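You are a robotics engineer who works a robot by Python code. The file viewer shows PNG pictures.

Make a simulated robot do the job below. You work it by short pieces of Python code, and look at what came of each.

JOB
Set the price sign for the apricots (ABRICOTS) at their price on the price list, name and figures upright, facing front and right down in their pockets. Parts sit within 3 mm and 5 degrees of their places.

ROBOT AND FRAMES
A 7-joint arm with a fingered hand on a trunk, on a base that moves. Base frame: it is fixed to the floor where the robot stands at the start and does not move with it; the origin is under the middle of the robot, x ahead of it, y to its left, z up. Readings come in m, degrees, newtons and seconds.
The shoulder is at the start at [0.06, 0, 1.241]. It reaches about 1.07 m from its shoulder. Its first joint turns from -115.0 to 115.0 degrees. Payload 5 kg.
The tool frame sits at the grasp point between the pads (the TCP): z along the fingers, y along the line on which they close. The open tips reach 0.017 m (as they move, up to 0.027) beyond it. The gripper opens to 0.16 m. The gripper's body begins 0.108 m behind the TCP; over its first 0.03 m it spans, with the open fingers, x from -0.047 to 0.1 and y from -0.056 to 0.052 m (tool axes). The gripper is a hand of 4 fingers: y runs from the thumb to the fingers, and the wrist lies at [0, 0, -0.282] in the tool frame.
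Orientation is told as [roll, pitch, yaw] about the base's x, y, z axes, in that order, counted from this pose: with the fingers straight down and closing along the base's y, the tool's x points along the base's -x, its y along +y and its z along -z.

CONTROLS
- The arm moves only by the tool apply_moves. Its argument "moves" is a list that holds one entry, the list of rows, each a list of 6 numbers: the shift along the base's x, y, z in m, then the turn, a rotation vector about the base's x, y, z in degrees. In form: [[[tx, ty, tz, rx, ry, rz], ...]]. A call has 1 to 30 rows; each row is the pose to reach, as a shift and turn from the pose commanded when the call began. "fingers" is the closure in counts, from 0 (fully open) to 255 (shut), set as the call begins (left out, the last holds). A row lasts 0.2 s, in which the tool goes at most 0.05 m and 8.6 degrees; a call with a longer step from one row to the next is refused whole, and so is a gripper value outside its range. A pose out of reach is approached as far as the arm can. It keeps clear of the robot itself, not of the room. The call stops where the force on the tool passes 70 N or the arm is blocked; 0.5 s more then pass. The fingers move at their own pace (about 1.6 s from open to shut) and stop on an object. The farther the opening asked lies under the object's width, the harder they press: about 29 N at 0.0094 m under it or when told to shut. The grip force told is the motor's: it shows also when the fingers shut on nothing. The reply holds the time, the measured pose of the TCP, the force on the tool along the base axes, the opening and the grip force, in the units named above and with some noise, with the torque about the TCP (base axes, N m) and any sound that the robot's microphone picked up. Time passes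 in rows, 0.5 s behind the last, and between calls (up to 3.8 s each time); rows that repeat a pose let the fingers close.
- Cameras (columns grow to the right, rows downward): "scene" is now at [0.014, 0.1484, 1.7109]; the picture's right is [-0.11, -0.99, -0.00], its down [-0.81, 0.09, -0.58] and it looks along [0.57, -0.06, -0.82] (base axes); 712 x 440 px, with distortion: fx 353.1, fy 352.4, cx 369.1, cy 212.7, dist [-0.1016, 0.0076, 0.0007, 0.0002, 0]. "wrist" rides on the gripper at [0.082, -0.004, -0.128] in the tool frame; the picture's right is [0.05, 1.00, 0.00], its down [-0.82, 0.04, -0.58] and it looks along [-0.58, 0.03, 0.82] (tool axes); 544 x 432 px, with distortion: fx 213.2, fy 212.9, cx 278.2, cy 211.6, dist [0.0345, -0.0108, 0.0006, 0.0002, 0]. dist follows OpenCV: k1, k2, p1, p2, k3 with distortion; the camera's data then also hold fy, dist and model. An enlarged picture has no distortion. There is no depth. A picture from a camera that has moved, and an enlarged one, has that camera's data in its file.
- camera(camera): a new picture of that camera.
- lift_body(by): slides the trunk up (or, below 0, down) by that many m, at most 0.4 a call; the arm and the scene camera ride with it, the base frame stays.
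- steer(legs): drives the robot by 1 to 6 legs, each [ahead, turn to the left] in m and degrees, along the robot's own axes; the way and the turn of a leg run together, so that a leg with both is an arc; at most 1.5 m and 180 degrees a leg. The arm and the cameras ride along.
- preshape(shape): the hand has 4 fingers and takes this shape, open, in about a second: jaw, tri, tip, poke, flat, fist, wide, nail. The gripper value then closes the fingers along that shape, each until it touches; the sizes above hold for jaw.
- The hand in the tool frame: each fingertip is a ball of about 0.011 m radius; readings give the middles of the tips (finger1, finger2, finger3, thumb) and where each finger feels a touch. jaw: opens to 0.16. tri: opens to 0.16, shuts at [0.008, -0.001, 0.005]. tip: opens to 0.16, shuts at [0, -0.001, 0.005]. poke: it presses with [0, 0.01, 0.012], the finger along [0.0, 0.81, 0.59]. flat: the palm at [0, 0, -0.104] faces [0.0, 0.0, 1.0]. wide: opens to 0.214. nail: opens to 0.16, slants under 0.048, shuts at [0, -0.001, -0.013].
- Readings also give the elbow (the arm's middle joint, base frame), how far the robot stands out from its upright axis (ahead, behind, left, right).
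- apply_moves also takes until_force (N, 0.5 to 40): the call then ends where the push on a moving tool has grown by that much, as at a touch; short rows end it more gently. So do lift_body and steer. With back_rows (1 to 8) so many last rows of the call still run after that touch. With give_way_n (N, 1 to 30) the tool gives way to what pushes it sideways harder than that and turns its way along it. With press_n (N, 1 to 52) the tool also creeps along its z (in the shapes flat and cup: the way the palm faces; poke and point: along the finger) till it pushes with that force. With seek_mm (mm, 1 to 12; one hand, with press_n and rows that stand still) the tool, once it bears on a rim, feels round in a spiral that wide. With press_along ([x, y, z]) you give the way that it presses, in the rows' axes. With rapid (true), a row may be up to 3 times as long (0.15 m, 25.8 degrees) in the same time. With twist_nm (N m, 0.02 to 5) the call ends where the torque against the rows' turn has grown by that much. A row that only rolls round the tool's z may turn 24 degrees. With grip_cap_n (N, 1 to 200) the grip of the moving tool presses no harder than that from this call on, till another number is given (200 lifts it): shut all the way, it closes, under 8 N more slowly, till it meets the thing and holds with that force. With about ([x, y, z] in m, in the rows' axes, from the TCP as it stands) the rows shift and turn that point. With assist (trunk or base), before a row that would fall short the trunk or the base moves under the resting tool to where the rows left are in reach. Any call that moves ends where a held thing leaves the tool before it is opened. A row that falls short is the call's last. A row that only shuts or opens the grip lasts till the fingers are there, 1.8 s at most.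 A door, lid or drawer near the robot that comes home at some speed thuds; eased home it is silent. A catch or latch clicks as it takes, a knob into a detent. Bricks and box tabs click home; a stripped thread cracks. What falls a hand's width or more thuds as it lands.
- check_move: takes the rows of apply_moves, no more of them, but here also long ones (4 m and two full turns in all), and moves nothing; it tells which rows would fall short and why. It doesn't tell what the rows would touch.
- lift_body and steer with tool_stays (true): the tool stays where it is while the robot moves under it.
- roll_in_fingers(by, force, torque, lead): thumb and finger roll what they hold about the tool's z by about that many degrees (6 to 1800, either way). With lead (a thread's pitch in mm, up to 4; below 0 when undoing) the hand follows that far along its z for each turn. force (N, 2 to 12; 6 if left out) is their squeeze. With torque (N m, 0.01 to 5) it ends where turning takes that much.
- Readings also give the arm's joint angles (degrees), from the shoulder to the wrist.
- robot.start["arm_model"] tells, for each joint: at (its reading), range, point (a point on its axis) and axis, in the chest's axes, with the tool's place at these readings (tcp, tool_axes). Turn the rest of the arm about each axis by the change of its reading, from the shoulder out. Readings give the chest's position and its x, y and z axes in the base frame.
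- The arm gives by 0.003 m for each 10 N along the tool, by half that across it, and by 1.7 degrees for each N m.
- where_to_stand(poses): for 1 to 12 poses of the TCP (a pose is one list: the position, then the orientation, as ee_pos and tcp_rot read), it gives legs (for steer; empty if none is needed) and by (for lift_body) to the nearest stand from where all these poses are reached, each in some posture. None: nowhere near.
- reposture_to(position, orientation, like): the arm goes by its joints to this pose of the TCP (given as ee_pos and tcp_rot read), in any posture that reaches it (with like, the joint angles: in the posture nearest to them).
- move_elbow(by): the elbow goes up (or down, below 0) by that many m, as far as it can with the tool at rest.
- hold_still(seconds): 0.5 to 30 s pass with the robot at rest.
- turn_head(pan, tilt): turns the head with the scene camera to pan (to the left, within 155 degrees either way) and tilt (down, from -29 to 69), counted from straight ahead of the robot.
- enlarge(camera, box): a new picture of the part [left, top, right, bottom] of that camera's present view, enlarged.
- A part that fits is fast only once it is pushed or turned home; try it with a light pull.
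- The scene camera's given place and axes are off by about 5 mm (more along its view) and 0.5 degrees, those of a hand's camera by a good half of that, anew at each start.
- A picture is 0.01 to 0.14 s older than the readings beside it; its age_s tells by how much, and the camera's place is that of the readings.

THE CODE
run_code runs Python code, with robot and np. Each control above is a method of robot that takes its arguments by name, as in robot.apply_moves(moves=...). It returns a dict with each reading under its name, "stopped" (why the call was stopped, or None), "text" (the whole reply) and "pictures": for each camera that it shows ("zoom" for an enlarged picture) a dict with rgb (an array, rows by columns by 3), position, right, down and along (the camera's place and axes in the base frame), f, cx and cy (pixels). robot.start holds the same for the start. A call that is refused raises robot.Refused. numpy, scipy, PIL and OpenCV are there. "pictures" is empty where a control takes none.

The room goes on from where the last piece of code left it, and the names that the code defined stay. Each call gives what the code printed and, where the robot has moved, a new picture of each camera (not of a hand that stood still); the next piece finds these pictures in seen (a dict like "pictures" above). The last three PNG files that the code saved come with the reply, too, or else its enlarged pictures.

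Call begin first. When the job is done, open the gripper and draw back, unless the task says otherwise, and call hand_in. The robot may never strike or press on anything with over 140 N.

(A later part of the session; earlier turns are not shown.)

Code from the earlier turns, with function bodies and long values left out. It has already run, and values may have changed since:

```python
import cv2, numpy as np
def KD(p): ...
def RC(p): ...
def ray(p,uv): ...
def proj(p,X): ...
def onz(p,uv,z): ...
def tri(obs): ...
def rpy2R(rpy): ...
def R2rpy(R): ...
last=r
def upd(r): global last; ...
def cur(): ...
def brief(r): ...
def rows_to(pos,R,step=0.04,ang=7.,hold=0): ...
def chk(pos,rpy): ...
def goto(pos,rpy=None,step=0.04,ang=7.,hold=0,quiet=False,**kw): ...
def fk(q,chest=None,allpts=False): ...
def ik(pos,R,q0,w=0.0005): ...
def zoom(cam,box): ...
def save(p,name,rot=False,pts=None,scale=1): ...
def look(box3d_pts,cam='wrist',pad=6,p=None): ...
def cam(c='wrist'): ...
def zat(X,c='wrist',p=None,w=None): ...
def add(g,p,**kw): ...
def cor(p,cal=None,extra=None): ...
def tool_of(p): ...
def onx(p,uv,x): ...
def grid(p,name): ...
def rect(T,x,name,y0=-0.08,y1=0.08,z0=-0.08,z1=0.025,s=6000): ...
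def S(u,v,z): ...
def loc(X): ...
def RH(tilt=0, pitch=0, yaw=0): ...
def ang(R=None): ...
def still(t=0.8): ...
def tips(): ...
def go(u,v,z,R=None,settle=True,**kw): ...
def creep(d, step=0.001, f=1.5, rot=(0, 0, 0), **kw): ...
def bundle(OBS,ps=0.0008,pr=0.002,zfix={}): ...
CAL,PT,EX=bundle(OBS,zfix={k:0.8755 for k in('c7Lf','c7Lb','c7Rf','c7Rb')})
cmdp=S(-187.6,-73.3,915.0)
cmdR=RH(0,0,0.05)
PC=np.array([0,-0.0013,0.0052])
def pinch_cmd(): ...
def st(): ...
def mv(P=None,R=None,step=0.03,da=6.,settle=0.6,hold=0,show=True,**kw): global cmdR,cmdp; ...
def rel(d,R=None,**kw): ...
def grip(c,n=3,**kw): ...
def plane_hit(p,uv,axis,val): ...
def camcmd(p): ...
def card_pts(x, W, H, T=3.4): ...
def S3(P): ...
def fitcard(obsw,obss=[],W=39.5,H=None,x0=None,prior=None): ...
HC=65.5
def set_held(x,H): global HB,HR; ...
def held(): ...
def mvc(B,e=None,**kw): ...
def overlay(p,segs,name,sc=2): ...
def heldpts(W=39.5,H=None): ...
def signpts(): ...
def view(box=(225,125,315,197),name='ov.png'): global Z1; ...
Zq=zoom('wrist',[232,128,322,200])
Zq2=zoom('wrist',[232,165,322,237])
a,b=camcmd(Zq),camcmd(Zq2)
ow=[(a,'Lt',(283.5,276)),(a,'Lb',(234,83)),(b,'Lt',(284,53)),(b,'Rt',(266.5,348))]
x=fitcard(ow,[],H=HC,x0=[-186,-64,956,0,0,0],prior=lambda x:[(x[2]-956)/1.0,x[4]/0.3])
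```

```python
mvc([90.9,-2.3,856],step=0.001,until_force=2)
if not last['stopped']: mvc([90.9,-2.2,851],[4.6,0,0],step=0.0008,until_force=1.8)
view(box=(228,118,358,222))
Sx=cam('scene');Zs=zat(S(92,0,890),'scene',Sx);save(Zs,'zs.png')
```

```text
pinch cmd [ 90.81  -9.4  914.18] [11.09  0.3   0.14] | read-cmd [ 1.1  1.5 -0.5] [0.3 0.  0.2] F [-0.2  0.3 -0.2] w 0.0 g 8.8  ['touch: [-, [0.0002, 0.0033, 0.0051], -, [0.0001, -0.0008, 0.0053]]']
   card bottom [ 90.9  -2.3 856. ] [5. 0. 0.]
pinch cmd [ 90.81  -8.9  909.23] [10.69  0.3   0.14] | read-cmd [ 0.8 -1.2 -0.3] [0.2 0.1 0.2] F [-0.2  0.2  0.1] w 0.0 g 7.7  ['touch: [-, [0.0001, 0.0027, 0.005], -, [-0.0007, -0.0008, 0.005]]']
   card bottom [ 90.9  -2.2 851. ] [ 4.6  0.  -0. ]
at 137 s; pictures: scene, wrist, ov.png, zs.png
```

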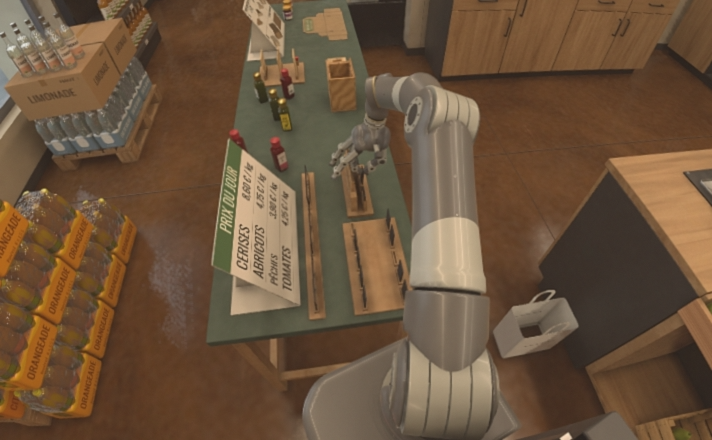

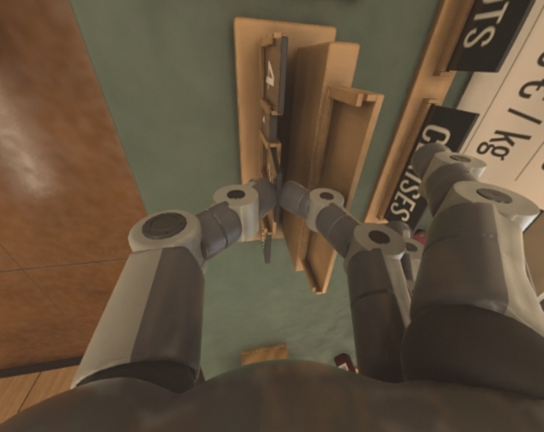

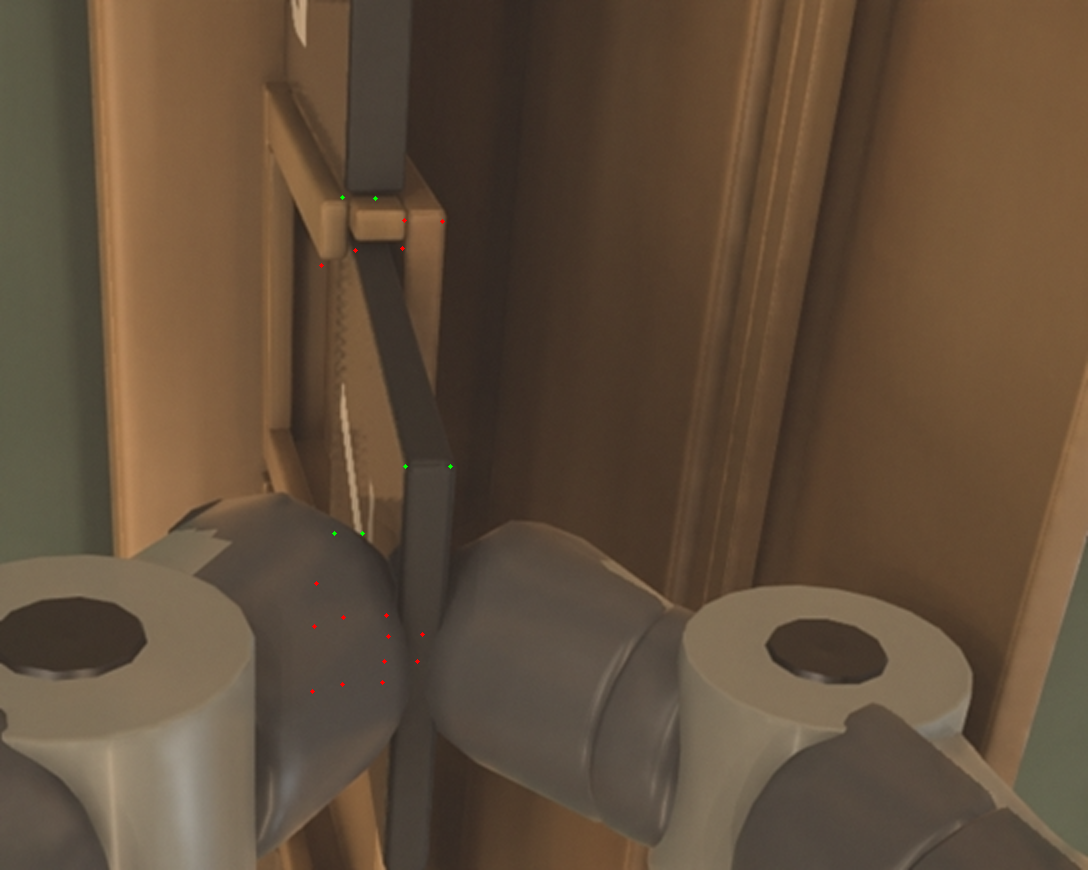

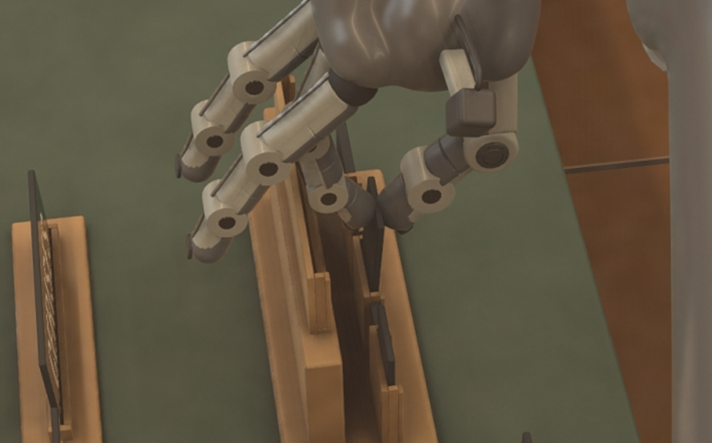

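```python
grip(245,n=4)
view(box=(228,118,358,222))
rel([0,-1.5,20],step=0.003,until_force=3)
rel([0,-3,40],step=0.015)
Z2=zoom('wrist',[220,40,370,190]);save(Z2,'z2.png',scale=2)
```

```text
pinch cmd [ 90.81  -8.9  909.23] [10.69  0.3   0.14] | read-cmd [ 0.7 -1.5 -0.3] [0.2 0.1 0.2] F [-0.3  0.   0.2] w 0.0045 g 0.0  ['touch: [-, [-0.0002, 0.0448, -0.0089], -, -]']
[[0.0293, 0.095, 0.0035], [-0.0004, 0.0145, 0.0072], [-0.0295, 0.0951, 0.0041], [0.0004, -0.0151, 0.004]]
pinch cmd [ 90.81 -10.4  929.23] [10.69  0.3   0.14] | read-cmd [0.4 1.2 0. ] [0.2 0.1 0.2] F [-0.3 -0.  -0.2] w 0.0051 g 0.1  []
pinch cmd [ 90.81 -13.4  969.23] [10.69  0.3   0.14] | read-cmd [ 1.3  0.5 -0.4] [0.2 0.1 0.2] F [-0.1  0.3  0. ] w 0.0051 g 0.1  []
at 142 s; pictures: scene, wrist, ov.png, z2.png
```

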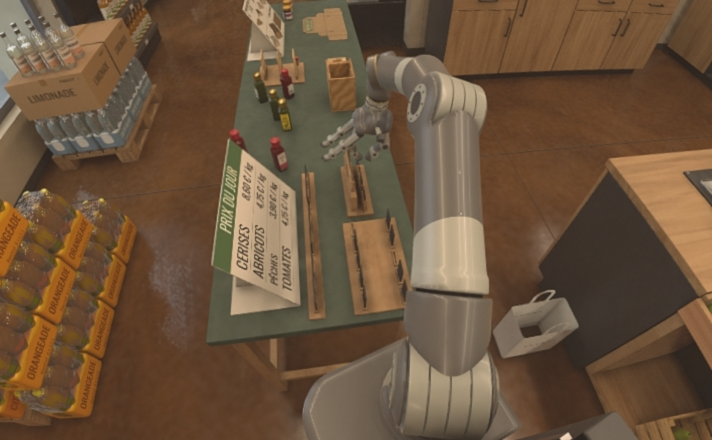

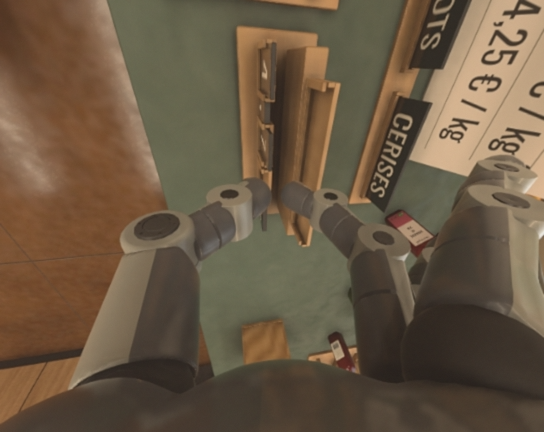

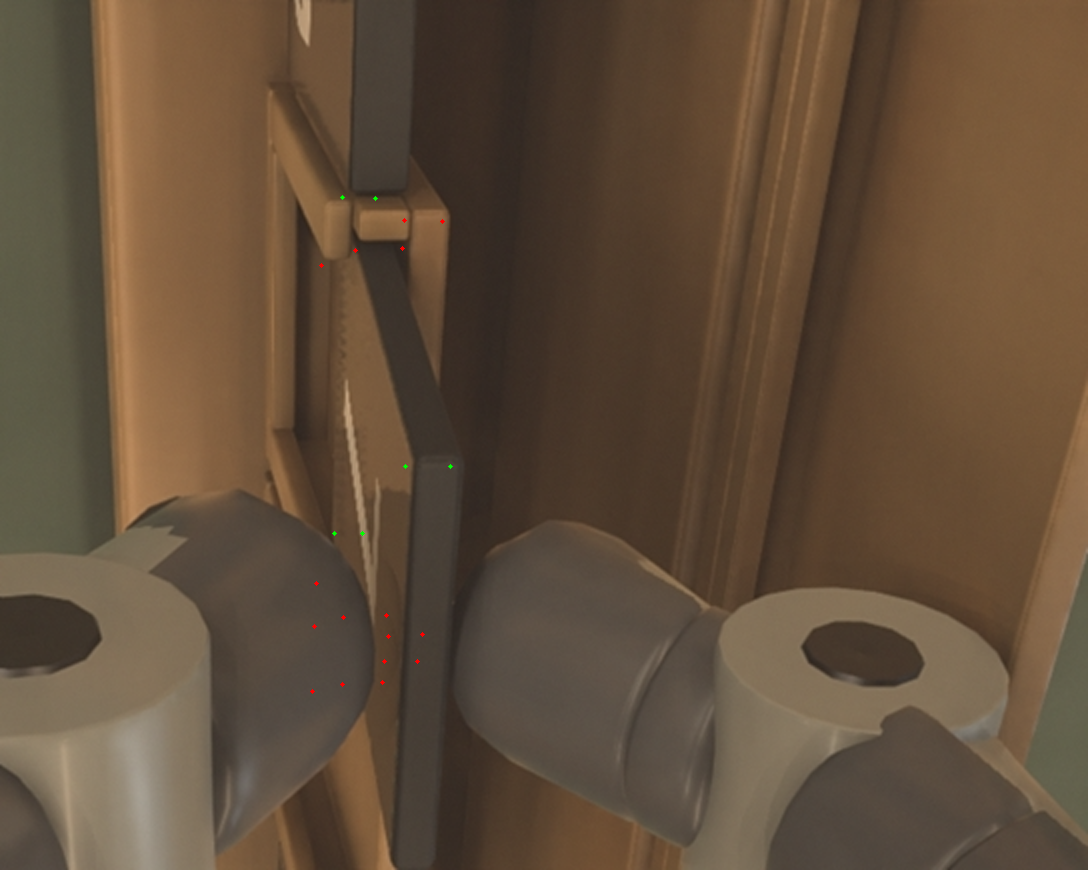

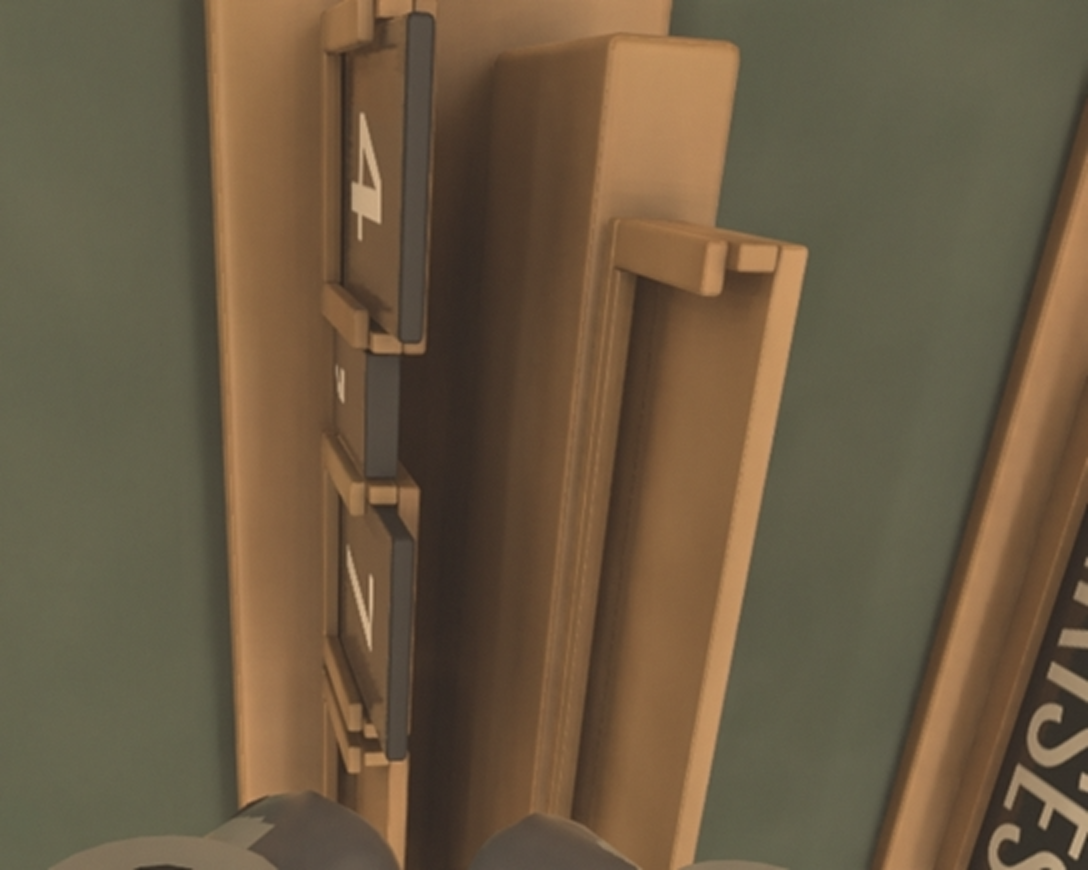

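```python
mv([-186.6,-65,960],RH(9))
print(last['joint angles'],last['chest position'])
q=np.array(last['joint angles'])
for P in ([-250,-65,950],[-308,-65,950],[-308,-65,900],[-308,-65,869]):
    R=RH(9);s=ik(S(*P)-R@PC,R,q);q=s[0];print(P,s)
d1=S(-308,-65,950)-(cmdp+cmdR@PC);d2=S(-308,-65,869)-(cmdp+cmdR@PC)
print(robot.check_move(moves=[[list(d1/2)+[0,0,0],list(d1)+[0,0,0],list((d1+d2)/2)+[0,0,0],list(d2)+[0,0,0]]])['text'])
```

```text
pinch cmd [-186.6  -65.   960. ] [ 9.  0. -0.] | read-cmd [-0.5  1.  -0.5] [0.2 0.3 0.1] F [0.1 0.2 0.1] w 0.0051 g 0.0  []
[53.1, 31.4, 27.9, 121.3, -19.4, 38.4, -104.6] [0.0003, 0.0002, 1.2403]
[-250, -65, 950] (array([  57.5,   27.1,   28.9,  132.2,  -16.8,   30.6, -104.9]), 0.0, 0.0)
[-308, -65, 950] (array([  63.1,   22.5,   31. ,  141.3,  -14. ,   25.6, -107.5]), 0.0, 0.0)
[-308, -65, 900] (array([  55.6,   30.6,   22.7,  140.6,  -15.9,   16.4, -102.3]), 0.0, 0.0)
[-308, -65, 869] (array([  51.8,   35.7,   18.4,  139.5,  -16.1,   11.1, -100.2]), 0.0, 0.0)
every row is in reach
fingertips at the last pose, as now bent (base frame): [[0.352, -0.02, 0.906], [0.353, -0.129, 0.87], [0.41, -0.036, 0.906], [0.345, -0.157, 0.868]]
at 145 s; pictures: scene, wrist
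```

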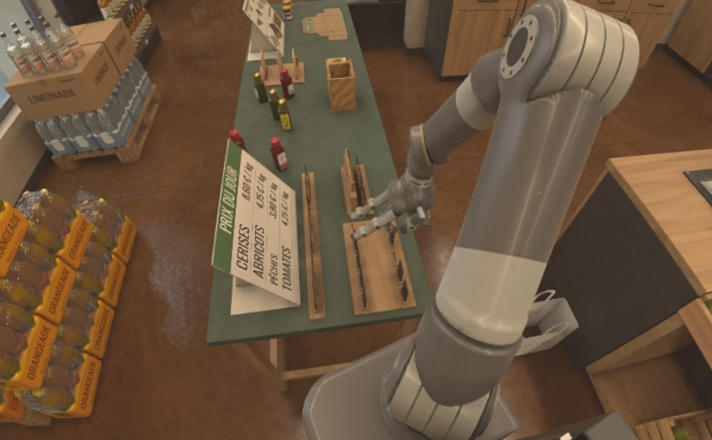

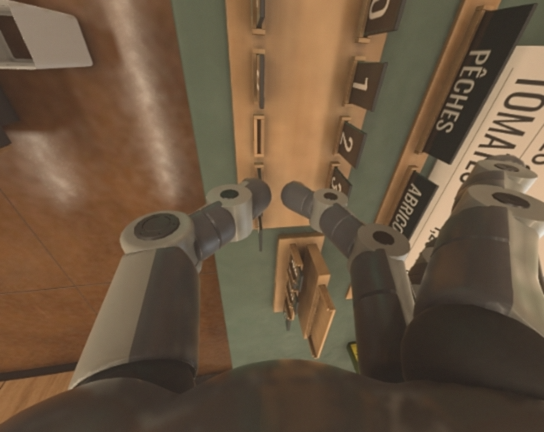

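```python
mv([-308,-65.3,945],step=0.02)
grip(222)
mv([-308,-65.3,895],step=0.012)
Zq0=zoom('wrist',[230,130,330,230])
mv([-308,-65.3,869],step=0.003,until_force=3)
Zq=zoom('wrist',[230,150,330,230])
print(proj(camcmd(Zq),[PT[k] for k in('c5Rf','c5Rb')]));print(tips(),last['joint angles'])
```

```text
pinch cmd [-308.   -65.3  945. ] [ 9.  0. -0.] | read-cmd [ 0.3 -1.2  1. ] [0.1 0.1 0. ] F [ 0.2 -0.1 -0.3] w 0.0051 g 0.1  []
pinch cmd [-308.   -65.3  945. ] [ 9.  0. -0.] | read-cmd [ 0.4 -1.1  1. ] [0.1 0.1 0. ] F [-0.  -0.  -0.1] w 0.0192 g 0.1  []
[[0.031, 0.1219, -0.0115], [0.0001, 0.0201, 0.0074], [-0.0301, 0.1221, -0.0122], [0.0004, -0.0222, 0.0038]]
pinch cmd [-308.   -65.3  895. ] [ 9.  0. -0.] | read-cmd [0.7 0.8 1. ] [0.1 0.1 0. ] F [-0.   0.   0.2] w 0.0193 g 0.2  []
pinch cmd [-308.   -65.3  869. ] [ 9.  0. -0.] | read-cmd [-0.8 -0.1  0.8] [0.1 0.1 0.1] F [ 0.   0.  -0.2] w 0.0193 g 0.1  []
[[235.3489 387.5645]
 [259.0977 391.9484]]
[[-339.94   53.54  905.79]
 [-308.93  -43.93  870.97]
 [-278.84   53.74  906.4 ]
 [-309.17  -86.27  867.84]] [52.6, 35.9, 19.3, 139.3, -18.2, 11.6, -98.5]
at 154 s; pictures: scene, wrist, 270_zoom.png, 273_zoom.png
```

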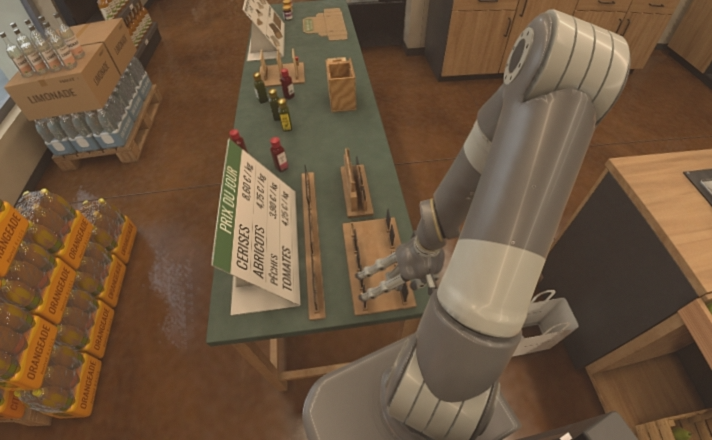

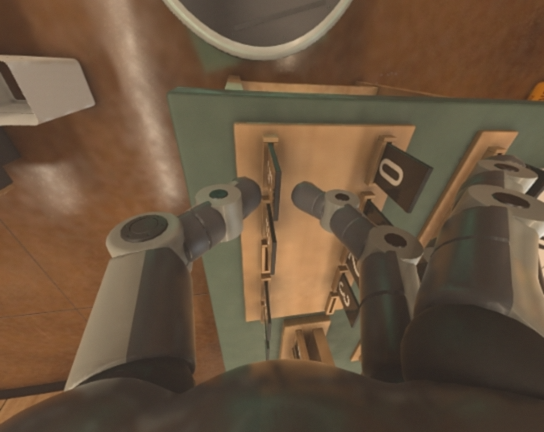

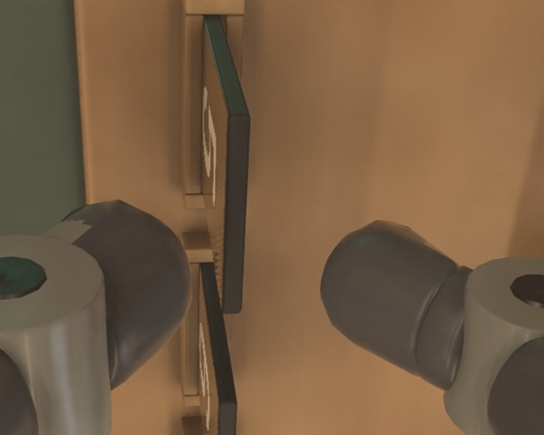

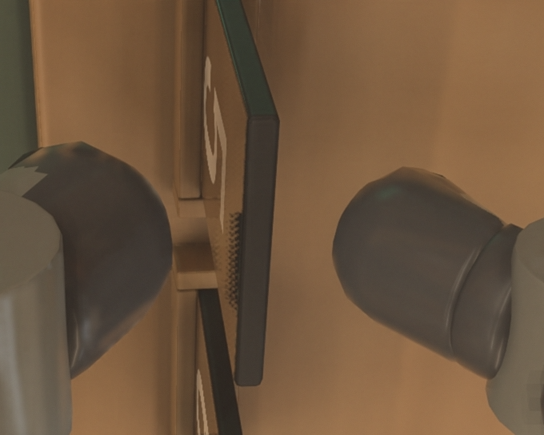

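```python
rel([-0.5,0.3,0])
grip(243,n=3,grip_cap_n=8)
grip(255,n=6,grip_cap_n=8)
rel([0,0,20],step=0.004)
rel([0,0,60],step=0.015)
Zq=zoom('wrist',[232,128,322,200]);Zq2=zoom('wrist',[232,165,322,237])
```

```text
pinch cmd [-308.5  -65.   869. ] [ 9.  0. -0.] | read-cmd [-0.2 -0.4  0.8] [0.1 0.1 0.1] F [-0.   0.  -0.1] w 0.0193 g 0.2  []
pinch cmd [-308.5  -65.   869. ] [ 9.  0. -0.] | read-cmd [-0.2 -0.4  0.8] [0.1 0.1 0.1] F [-0.1 -0.2 -0.3] w 0.0073 g 0.0  []
[[0.0304, 0.1247, -0.0153], [0.0005, 0.0154, 0.0066], [-0.0297, 0.1249, -0.0149], [-0.0001, -0.0162, 0.0041]]
pinch cmd [-308.5  -65.   869. ] [ 9.  0. -0.] | read-cmd [-0.2 -0.4  0.7] [0.1 0.1 0.1] F [0.  0.  0.3] w 0.0 g 8.0  ['touch: [-, [-0.0001, 0.0027, 0.0048], -, [0.0003, -0.0015, 0.0057]]']
[[0.03, 0.1076, -0.0014], [0.0008, 0.0092, 0.0058], [-0.0298, 0.0973, 0.0033], [0.0, -0.012, 0.0043]]
pinch cmd [-308.5  -65.   889. ] [ 9.  0. -0.] | read-cmd [1.  0.2 0.6] [0.1 0.1 0.1] F [ 0.1 -0.3 -0.3] w 0.0 g 8.5  ['touch: [-, [0.0, 0.0019, 0.0049], -, [0.0002, -0.0016, 0.0048]]']
pinch cmd [-308.5  -65.   949. ] [ 9.  0. -0.] | read-cmd [1.2 0.5 1.6] [0.1 0.1 0.1] F [ 0.3 -0.1 -0.3] w 0.0 g 8.5  ['touch: [-, [0.0002, 0.0017, 0.0052], -, [-0.0002, -0.0019, 0.0051]]']
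at 162 s; pictures: scene, wrist, 283_zoom.png, 284_zoom.png
```

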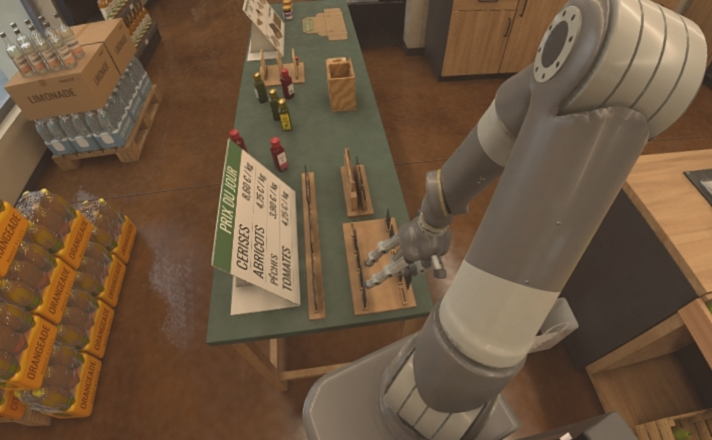

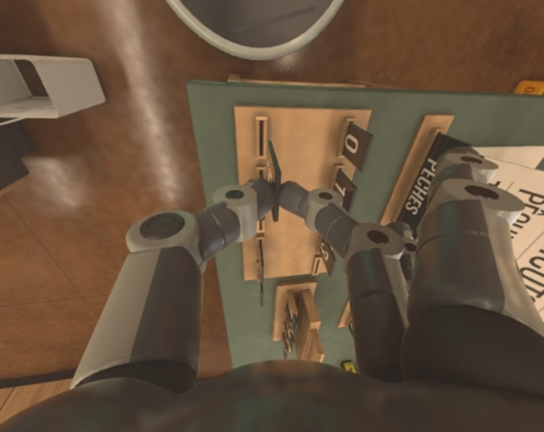

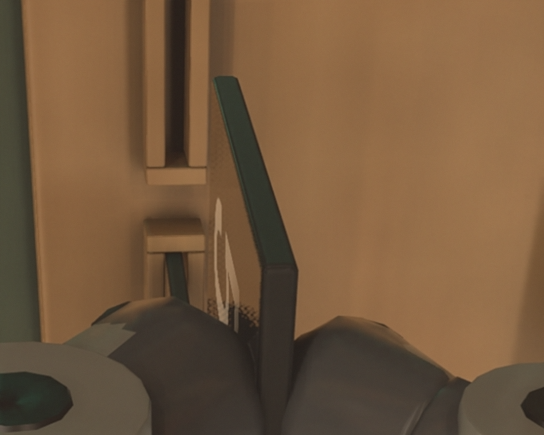

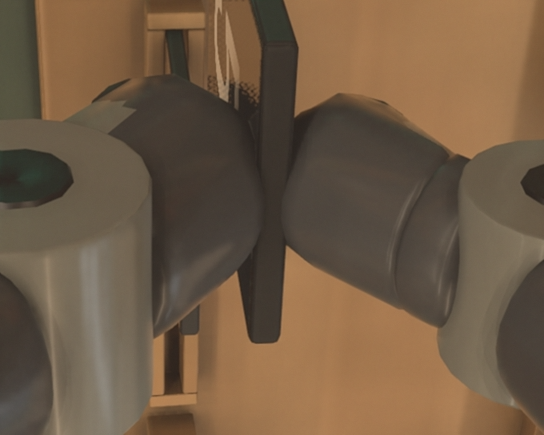

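```python
a,b=camcmd(Zq),camcmd(Zq2)
ow=[(a,'Lt',(280,264)),(a,'Lb',(226,76)),(b,'Lt',(280,41)),(b,'Rt',(264,343))]
x=fitcard(ow,[],H=HC,x0=[-308,-64,956,0,0,0],prior=lambda x:[(x[2]-956)/1.0,x[4]/0.3])
set_held(x,HC);print(held())
mvc([-200,-40,915],[5,0,0],step=0.02)
mvc([141,-15,912])
mvc([141,-2.7,895],step=0.01)
mvc([141,-2.7,872],step=0.004,until_force=2.5)
view(box=(228,118,318,190))
```

```text
card [-310.15  -63.93  956.9     2.3    -0.68   -0.03   63.      0.      0.  ] 
 sd [ 0.22  0.1   0.41  0.14  0.13  0.21 10.   30.   30.  ] 
 res [ 0.   0.4  0.  -0.6  0.   0.7 -0.1 -0.8  0.   0.   0.   0.9 -2.3]
(array([-309.38,  -61.3 ,  891.45]), array([ 2.3 , -0.68, -0.03]))
pinch cmd [-198.44  -46.41  972.29] [11.7   0.68  0.07] | read-cmd [ 0.7  0.2 -0.2] [ 0.3 -0.1 -0.1] F [ 0.2 -0.2  0. ] w 0.0 g 7.9  ['touch: [-, [0.0, 0.0015, 0.0045], -, [-0.0003, -0.0022, 0.0051]]']
   card bottom [-200.  -40.  915.] [ 5.  0. -0.]
pinch cmd [142.56 -21.41 969.29] [11.7   0.68  0.07] | read-cmd [ 2.9 -0.7  2. ] [-0.1  0.1  0.1] F [ 0.2  0.4 -0.3] w 0.0 g 8.1  ['touch: [-, [-0.0004, 0.0025, 0.0047], -, [0.0005, -0.002, 0.0048]]']
   card bottom [141. -15. 912.] [ 5.  0. -0.]
pinch cmd [142.56  -9.11 952.29] [11.7   0.68  0.07] | read-cmd [-0.1 -0.3  1.8] [-0.1  0.1  0.1] F [-0.2  0.2 -0.2] w 0.0 g 7.7  ['touch: [-, [-0.0003, 0.0024, 0.0052], -, [-0.0003, -0.0021, 0.0052]]']
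   card bottom [141.   -2.7 895. ] [ 5.  0. -0.]
pinch cmd [142.56  -9.11 929.29] [11.7   0.68  0.07] | read-cmd [ 1.2 -1.5  0.3] [-0.1  0.1  0.1] F [-0.   0.1 -0. ] w 0.0 g 8.3  ['touch: [-, [-0.0002, 0.0014, 0.0056], -, [-0.0001, -0.0017, 0.005]]']
   card bottom [141.   -2.7 872. ] [ 5.  0. -0.]
at 172 s; pictures: scene, wrist, ov.png
```

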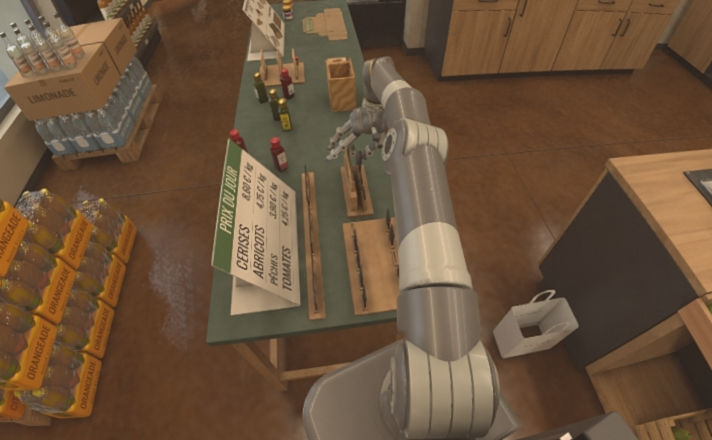

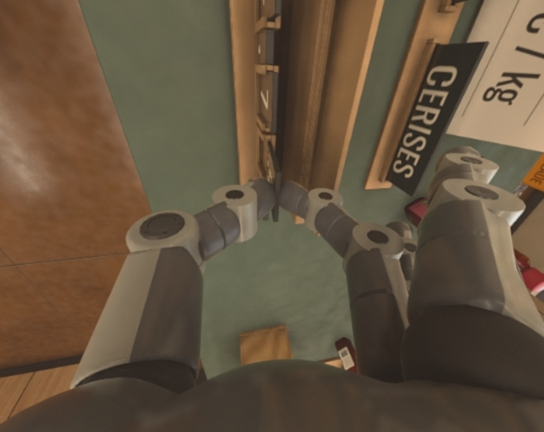

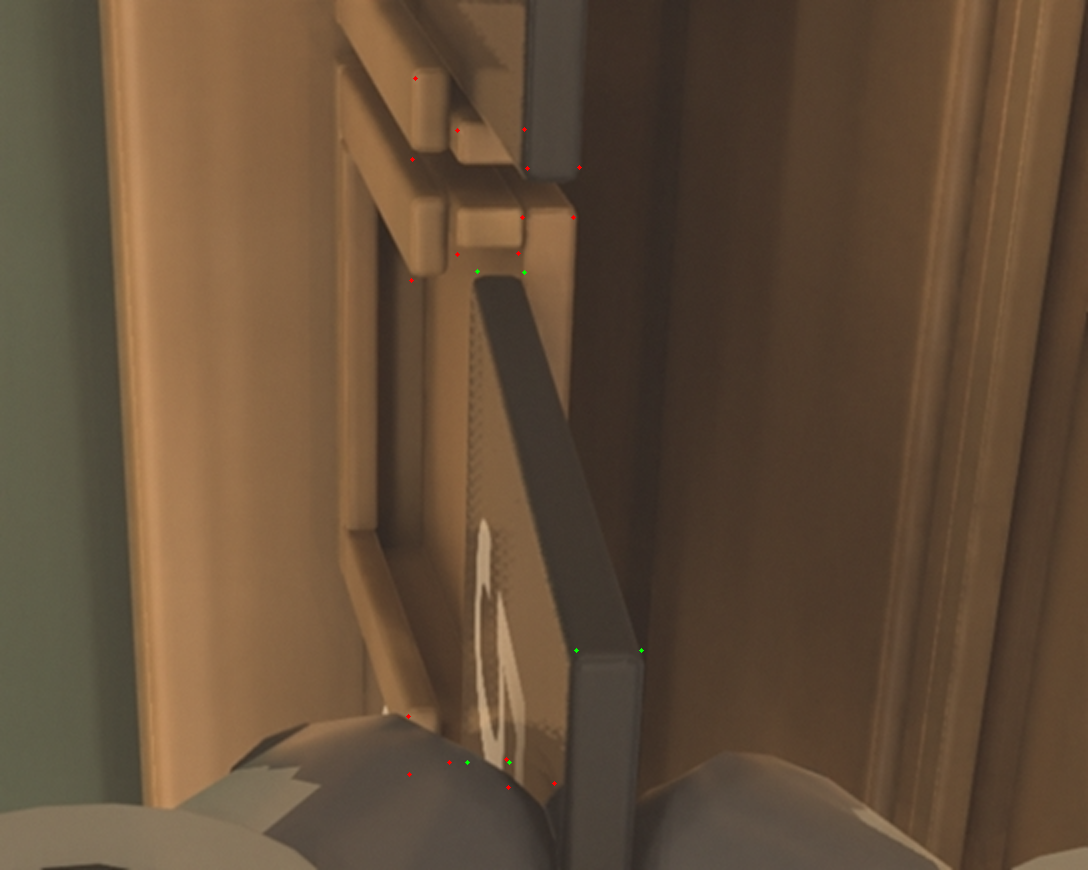

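```python
mvc([141,-2.7,868.3],step=0.001,until_force=2)
view(box=(228,118,318,190))
```

```text
pinch cmd [142.56  -9.11 925.59] [11.7   0.68  0.07] | read-cmd [0.6 1.2 0.6] [-0.1  0.1  0.1] F [-0.2 -0.  -0.3] w 0.0 g 8.0  ['touch: [-, [-0.0005, 0.0024, 0.0049], -, [-0.0001, -0.0015, 0.0051]]']
   card bottom [141.   -2.7 868.3] [ 5.  0. -0.]
at 173 s; pictures: scene, wrist, ov.png
```

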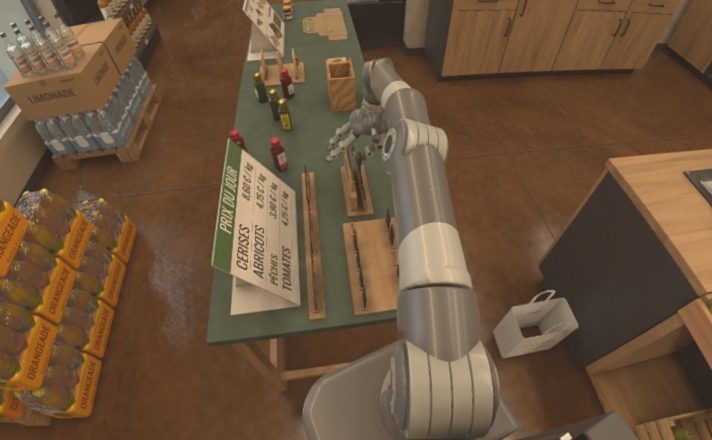

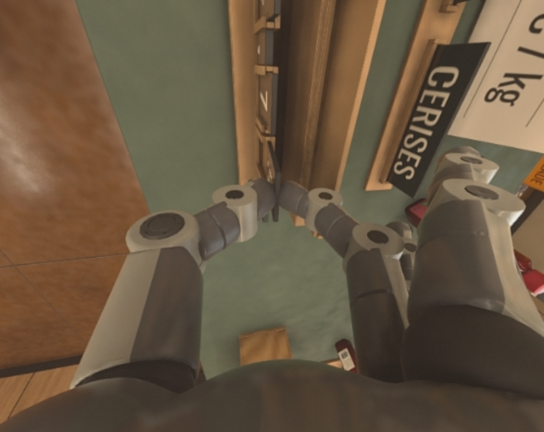

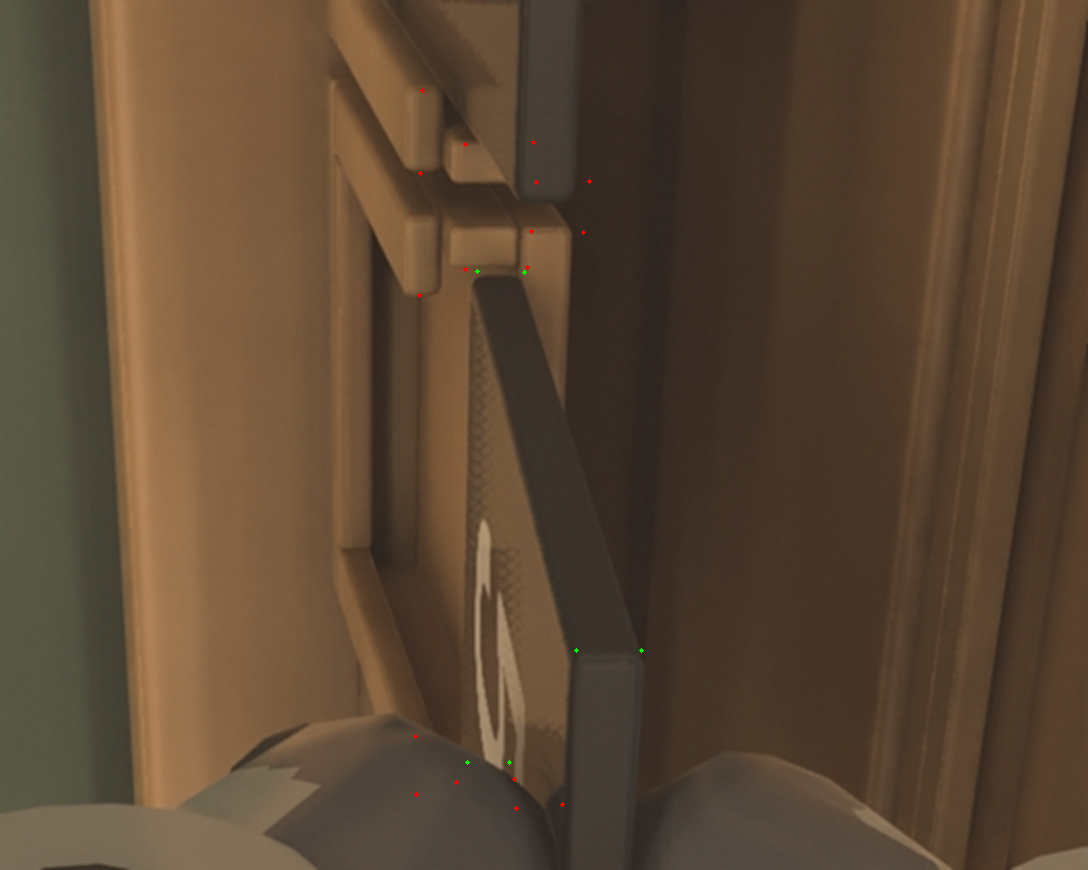

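```python
mvc([141.3,-3.6,868.2],step=0.001)
view(box=(228,118,318,190))
```

```text
pinch cmd [142.86 -10.01 925.49] [11.7   0.68  0.07] | read-cmd [1.3 0.8 0.8] [-0.1  0.1  0.1] F [-0.1  0.1 -0. ] w 0.0 g 7.4  ['touch: [-, [0.0001, 0.0016, 0.0044], -, [-0.0004, -0.002, 0.0051]]']
   card bottom [141.3  -3.6 868.2] [ 5.  0. -0.]
at 174 s; pictures: scene, wrist, ov.png
```

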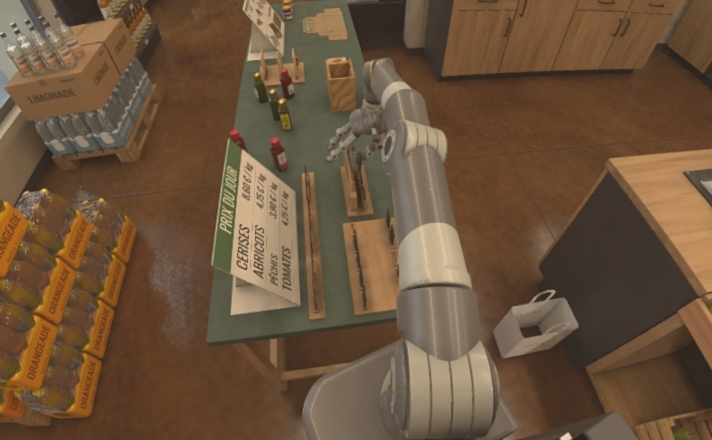

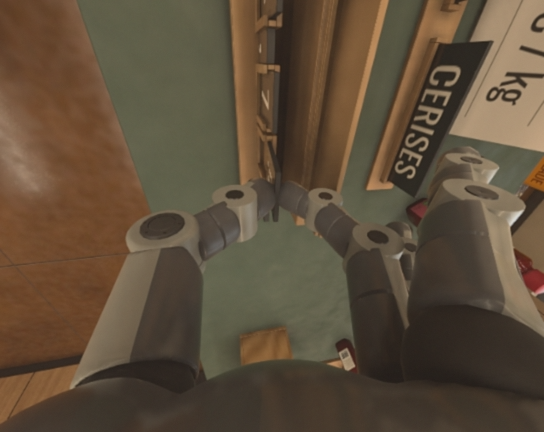

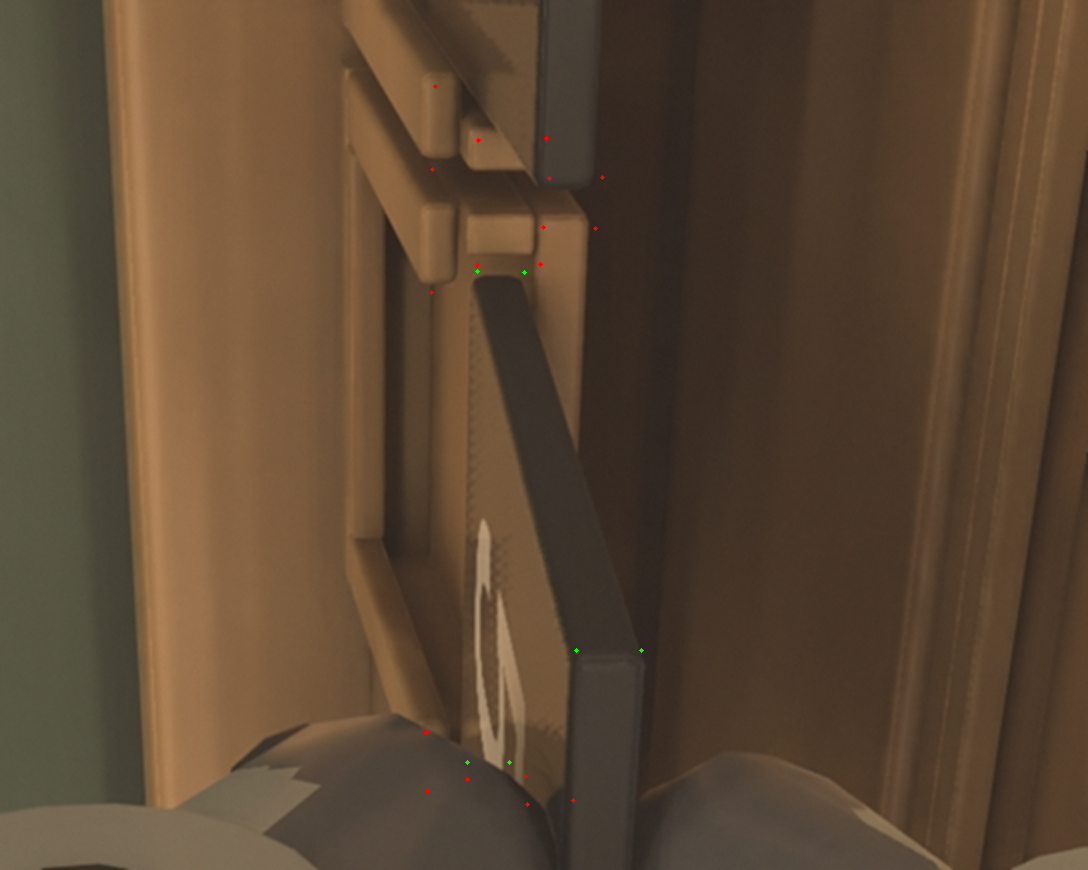

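```python
mvc([140.9,-3.3,867.5],step=0.001,until_force=1.8,settle=0)
if not last['stopped']: mvc([140.9,-3.1,862.5],step=0.0007,until_force=1.8)
view(box=(228,118,318,190))
```

```text
pinch cmd [142.46  -9.71 924.79] [11.7   0.68  0.07] | read-cmd [-0.2  1.3 -0.7] [-0.1  0.2  0. ] F [-0.5 -0.9 -0.6] w 0.0 g 8.3  ['touch: [-, [0.0, 0.0015, 0.0055], -, [0.0001, -0.002, 0.0044]]']
   card bottom [140.9  -3.3 867.5] [ 5.  0. -0.]
pinch cmd [142.46  -9.51 919.79] [11.7   0.68  0.07] | read-cmd [ 0.7  1.  -0.1] [-0.1  0.1  0.1] F [-0.  0. -0.] w 0.0 g 8.4  ['touch: [-, [-0.0006, 0.0025, 0.0057], -, [0.0001, -0.0013, 0.005]]']
   card bottom [140.9  -3.1 862.5] [ 5.  0. -0.]
at 177 s; pictures: scene, wrist, ov.png
```

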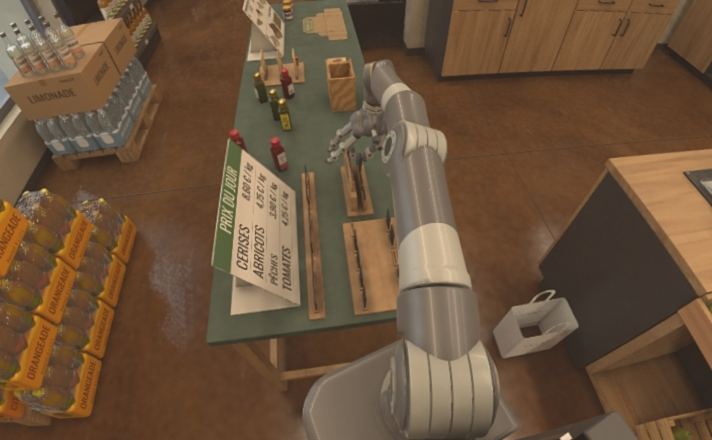

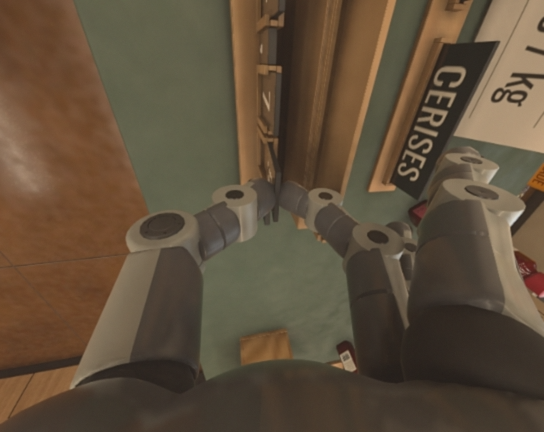

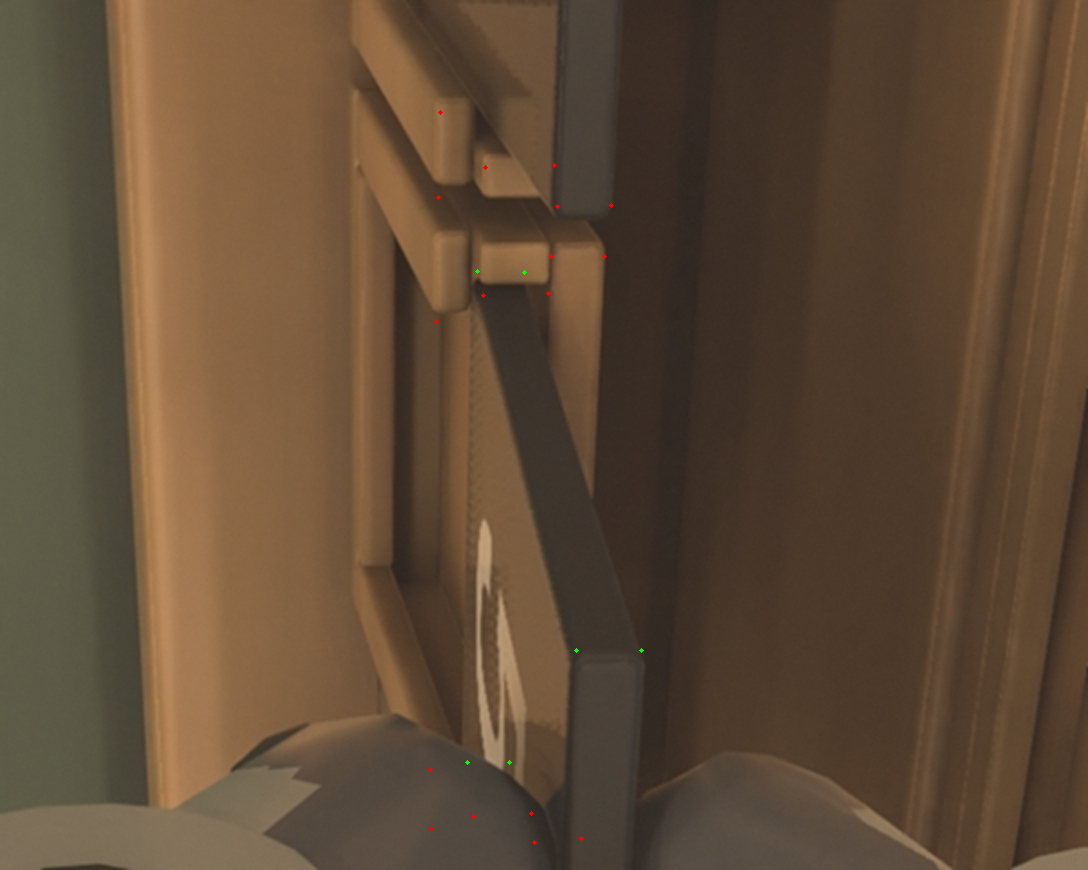

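```python
mvc([140.8,-2.2,862.3],step=0.001,settle=0)
mvc([140.8,-2.2,856],step=0.001,until_force=2)
if not last['stopped']: mvc([140.8,-2.2,851],[4.6,0,0],step=0.0008,until_force=1.8)
view(box=(228,118,358,222))
```

```text
pinch cmd [142.36  -8.61 919.59] [11.7   0.68  0.07] | read-cmd [ 0.5  0.3 -0.6] [-0.1  0.1  0.1] F [ 0.8 -0.8 -0.5] w 0.0 g 7.3  ['touch: [-, [0.0003, 0.0024, 0.0044], -, [-0.0002, -0.0016, 0.0047]]']
   card bottom [140.8  -2.2 862.3] [ 5.  0. -0.]
pinch cmd [142.36  -8.61 913.29] [11.7   0.68  0.07] | read-cmd [-0.6 -0.1  0.3] [-0.1  0.1  0.1] F [ 0.1 -0.4 -0.2] w 0.0 g 8.3  ['touch: [-, [0.0003, 0.0018, 0.0047], -, [0.0001, -0.0023, 0.0041]]']
   card bottom [140.8  -2.2 856. ] [ 5.  0. -0.]
pinch cmd [142.36  -8.21 908.34] [11.3   0.68  0.06] | read-cmd [1.2 0.2 0.4] [0.3 0.1 0.1] F [-0.  -0.2  0. ] w 0.0 g 8.1  ['touch: [-, [0.0002, 0.0018, 0.0051], -, [0.0002, -0.0019, 0.0051]]']
   card bottom [140.8  -2.2 851. ] [ 4.6  0.  -0. ]
at 182 s; pictures: scene, wrist, ov.png
```

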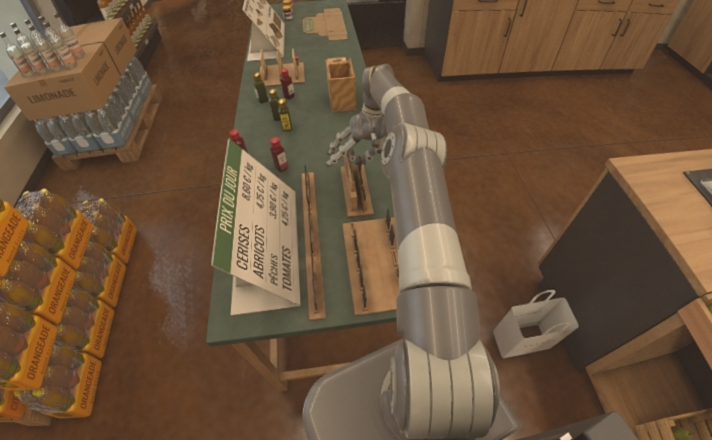

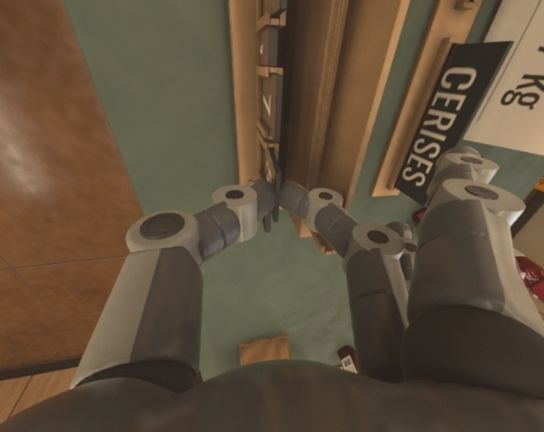

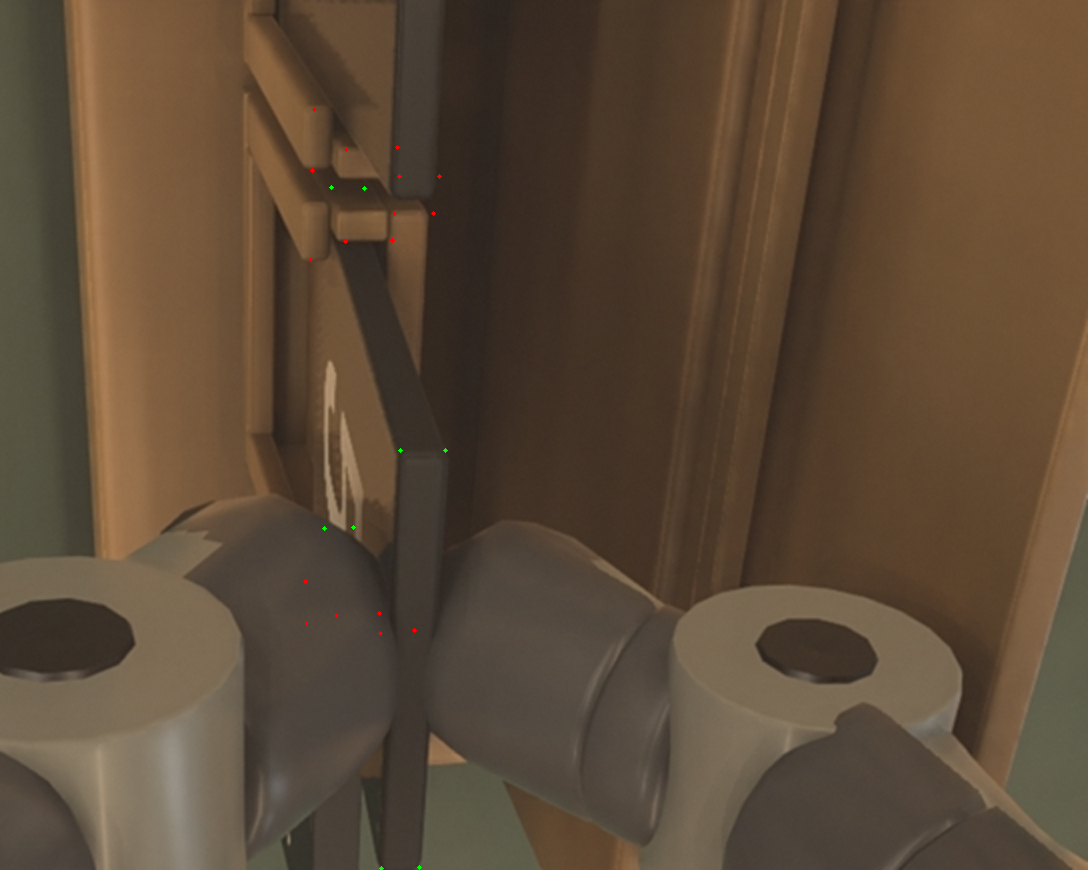

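```python
rel([0,-0.6,0],settle=0,show=False)
grip(245,n=4)
rel([0,-1.5,20],step=0.002,until_force=3)
rel([0,-3,45],step=0.015)
Z2=zoom('wrist',[220,40,370,190]);save(Z2,'z2.png',scale=2)
mv([100,-110,985],RH(0,0,0))
grip(60,n=6)
mv([70,-130,950],RH(0,0,50))
print(last['joint angles'])
Wf=cam();Zfr=look(S3([[-10,-30,805],[225,-30,805],[0,0,890],[170,0,890]]),p=Wf);save(Zfr,'front.png',rot=True,scale=2)
```

```text
pinch cmd [142.36  -8.81 908.34] [11.3   0.68  0.06] | read-cmd [1.3 0.5 0.3] [0.4 0.1 0.1] F [ 0.1 -0.2  0. ] w 0.0056 g 0.0  ['touch: [-, [0.0001, 0.0442, -0.0092], -, -]']
[[0.03, 0.1076, -0.0014], [-0.0001, 0.012, 0.006], [-0.0305, 0.0966, 0.0038], [-0.0007, -0.0146, 0.0039]]
pinch cmd [142.36 -10.31 928.34] [11.3   0.68  0.06] | read-cmd [-1.1 -0.3  0.7] [0.3 0.1 0.1] F [ 0.3 -0.3 -0.4] w 0.0061 g 0.1  []
pinch cmd [142.36 -13.31 973.34] [11.3   0.68  0.06] | read-cmd [-0.7  0.2  0.8] [0.3 0.1 0.1] F [-0.  -0.4  0.4] w 0.0061 g 0.0  []
pinch cmd [ 100. -110.  985.] [-0.  0.  0.] | read-cmd [ 2.4 -0.8  1.2] [ 0.3 -0.   0.2] F [ 0.3 -0.1  0.4] w 0.0061 g 0.1  []
pinch cmd [ 100. -110.  985.] [-0.  0.  0.] | read-cmd [ 2.4 -0.8  1.3] [ 0.3 -0.   0.2] F [-0.1  0.  -0. ] w 0.1209 g 0.2  []
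[[0.0296, 0.1246, -0.0148], [0.0, 0.0725, 0.006], [-0.03, 0.1238, -0.0137], [0.0, -0.0737, 0.004]]
pinch cmd [  70. -130.  950.] [ 0.  0. 50.] | read-cmd [-0.5  0.9 -0.8] [0.1 0.1 0.1] F [-0.3  0.1  0.5] w 0.1209 g 0.1  []
[38.9, 60.9, 25.5, 63.2, -45.4, 71.9, -157.1]
at 196 s; pictures: scene, wrist, z2.png, front.png
```

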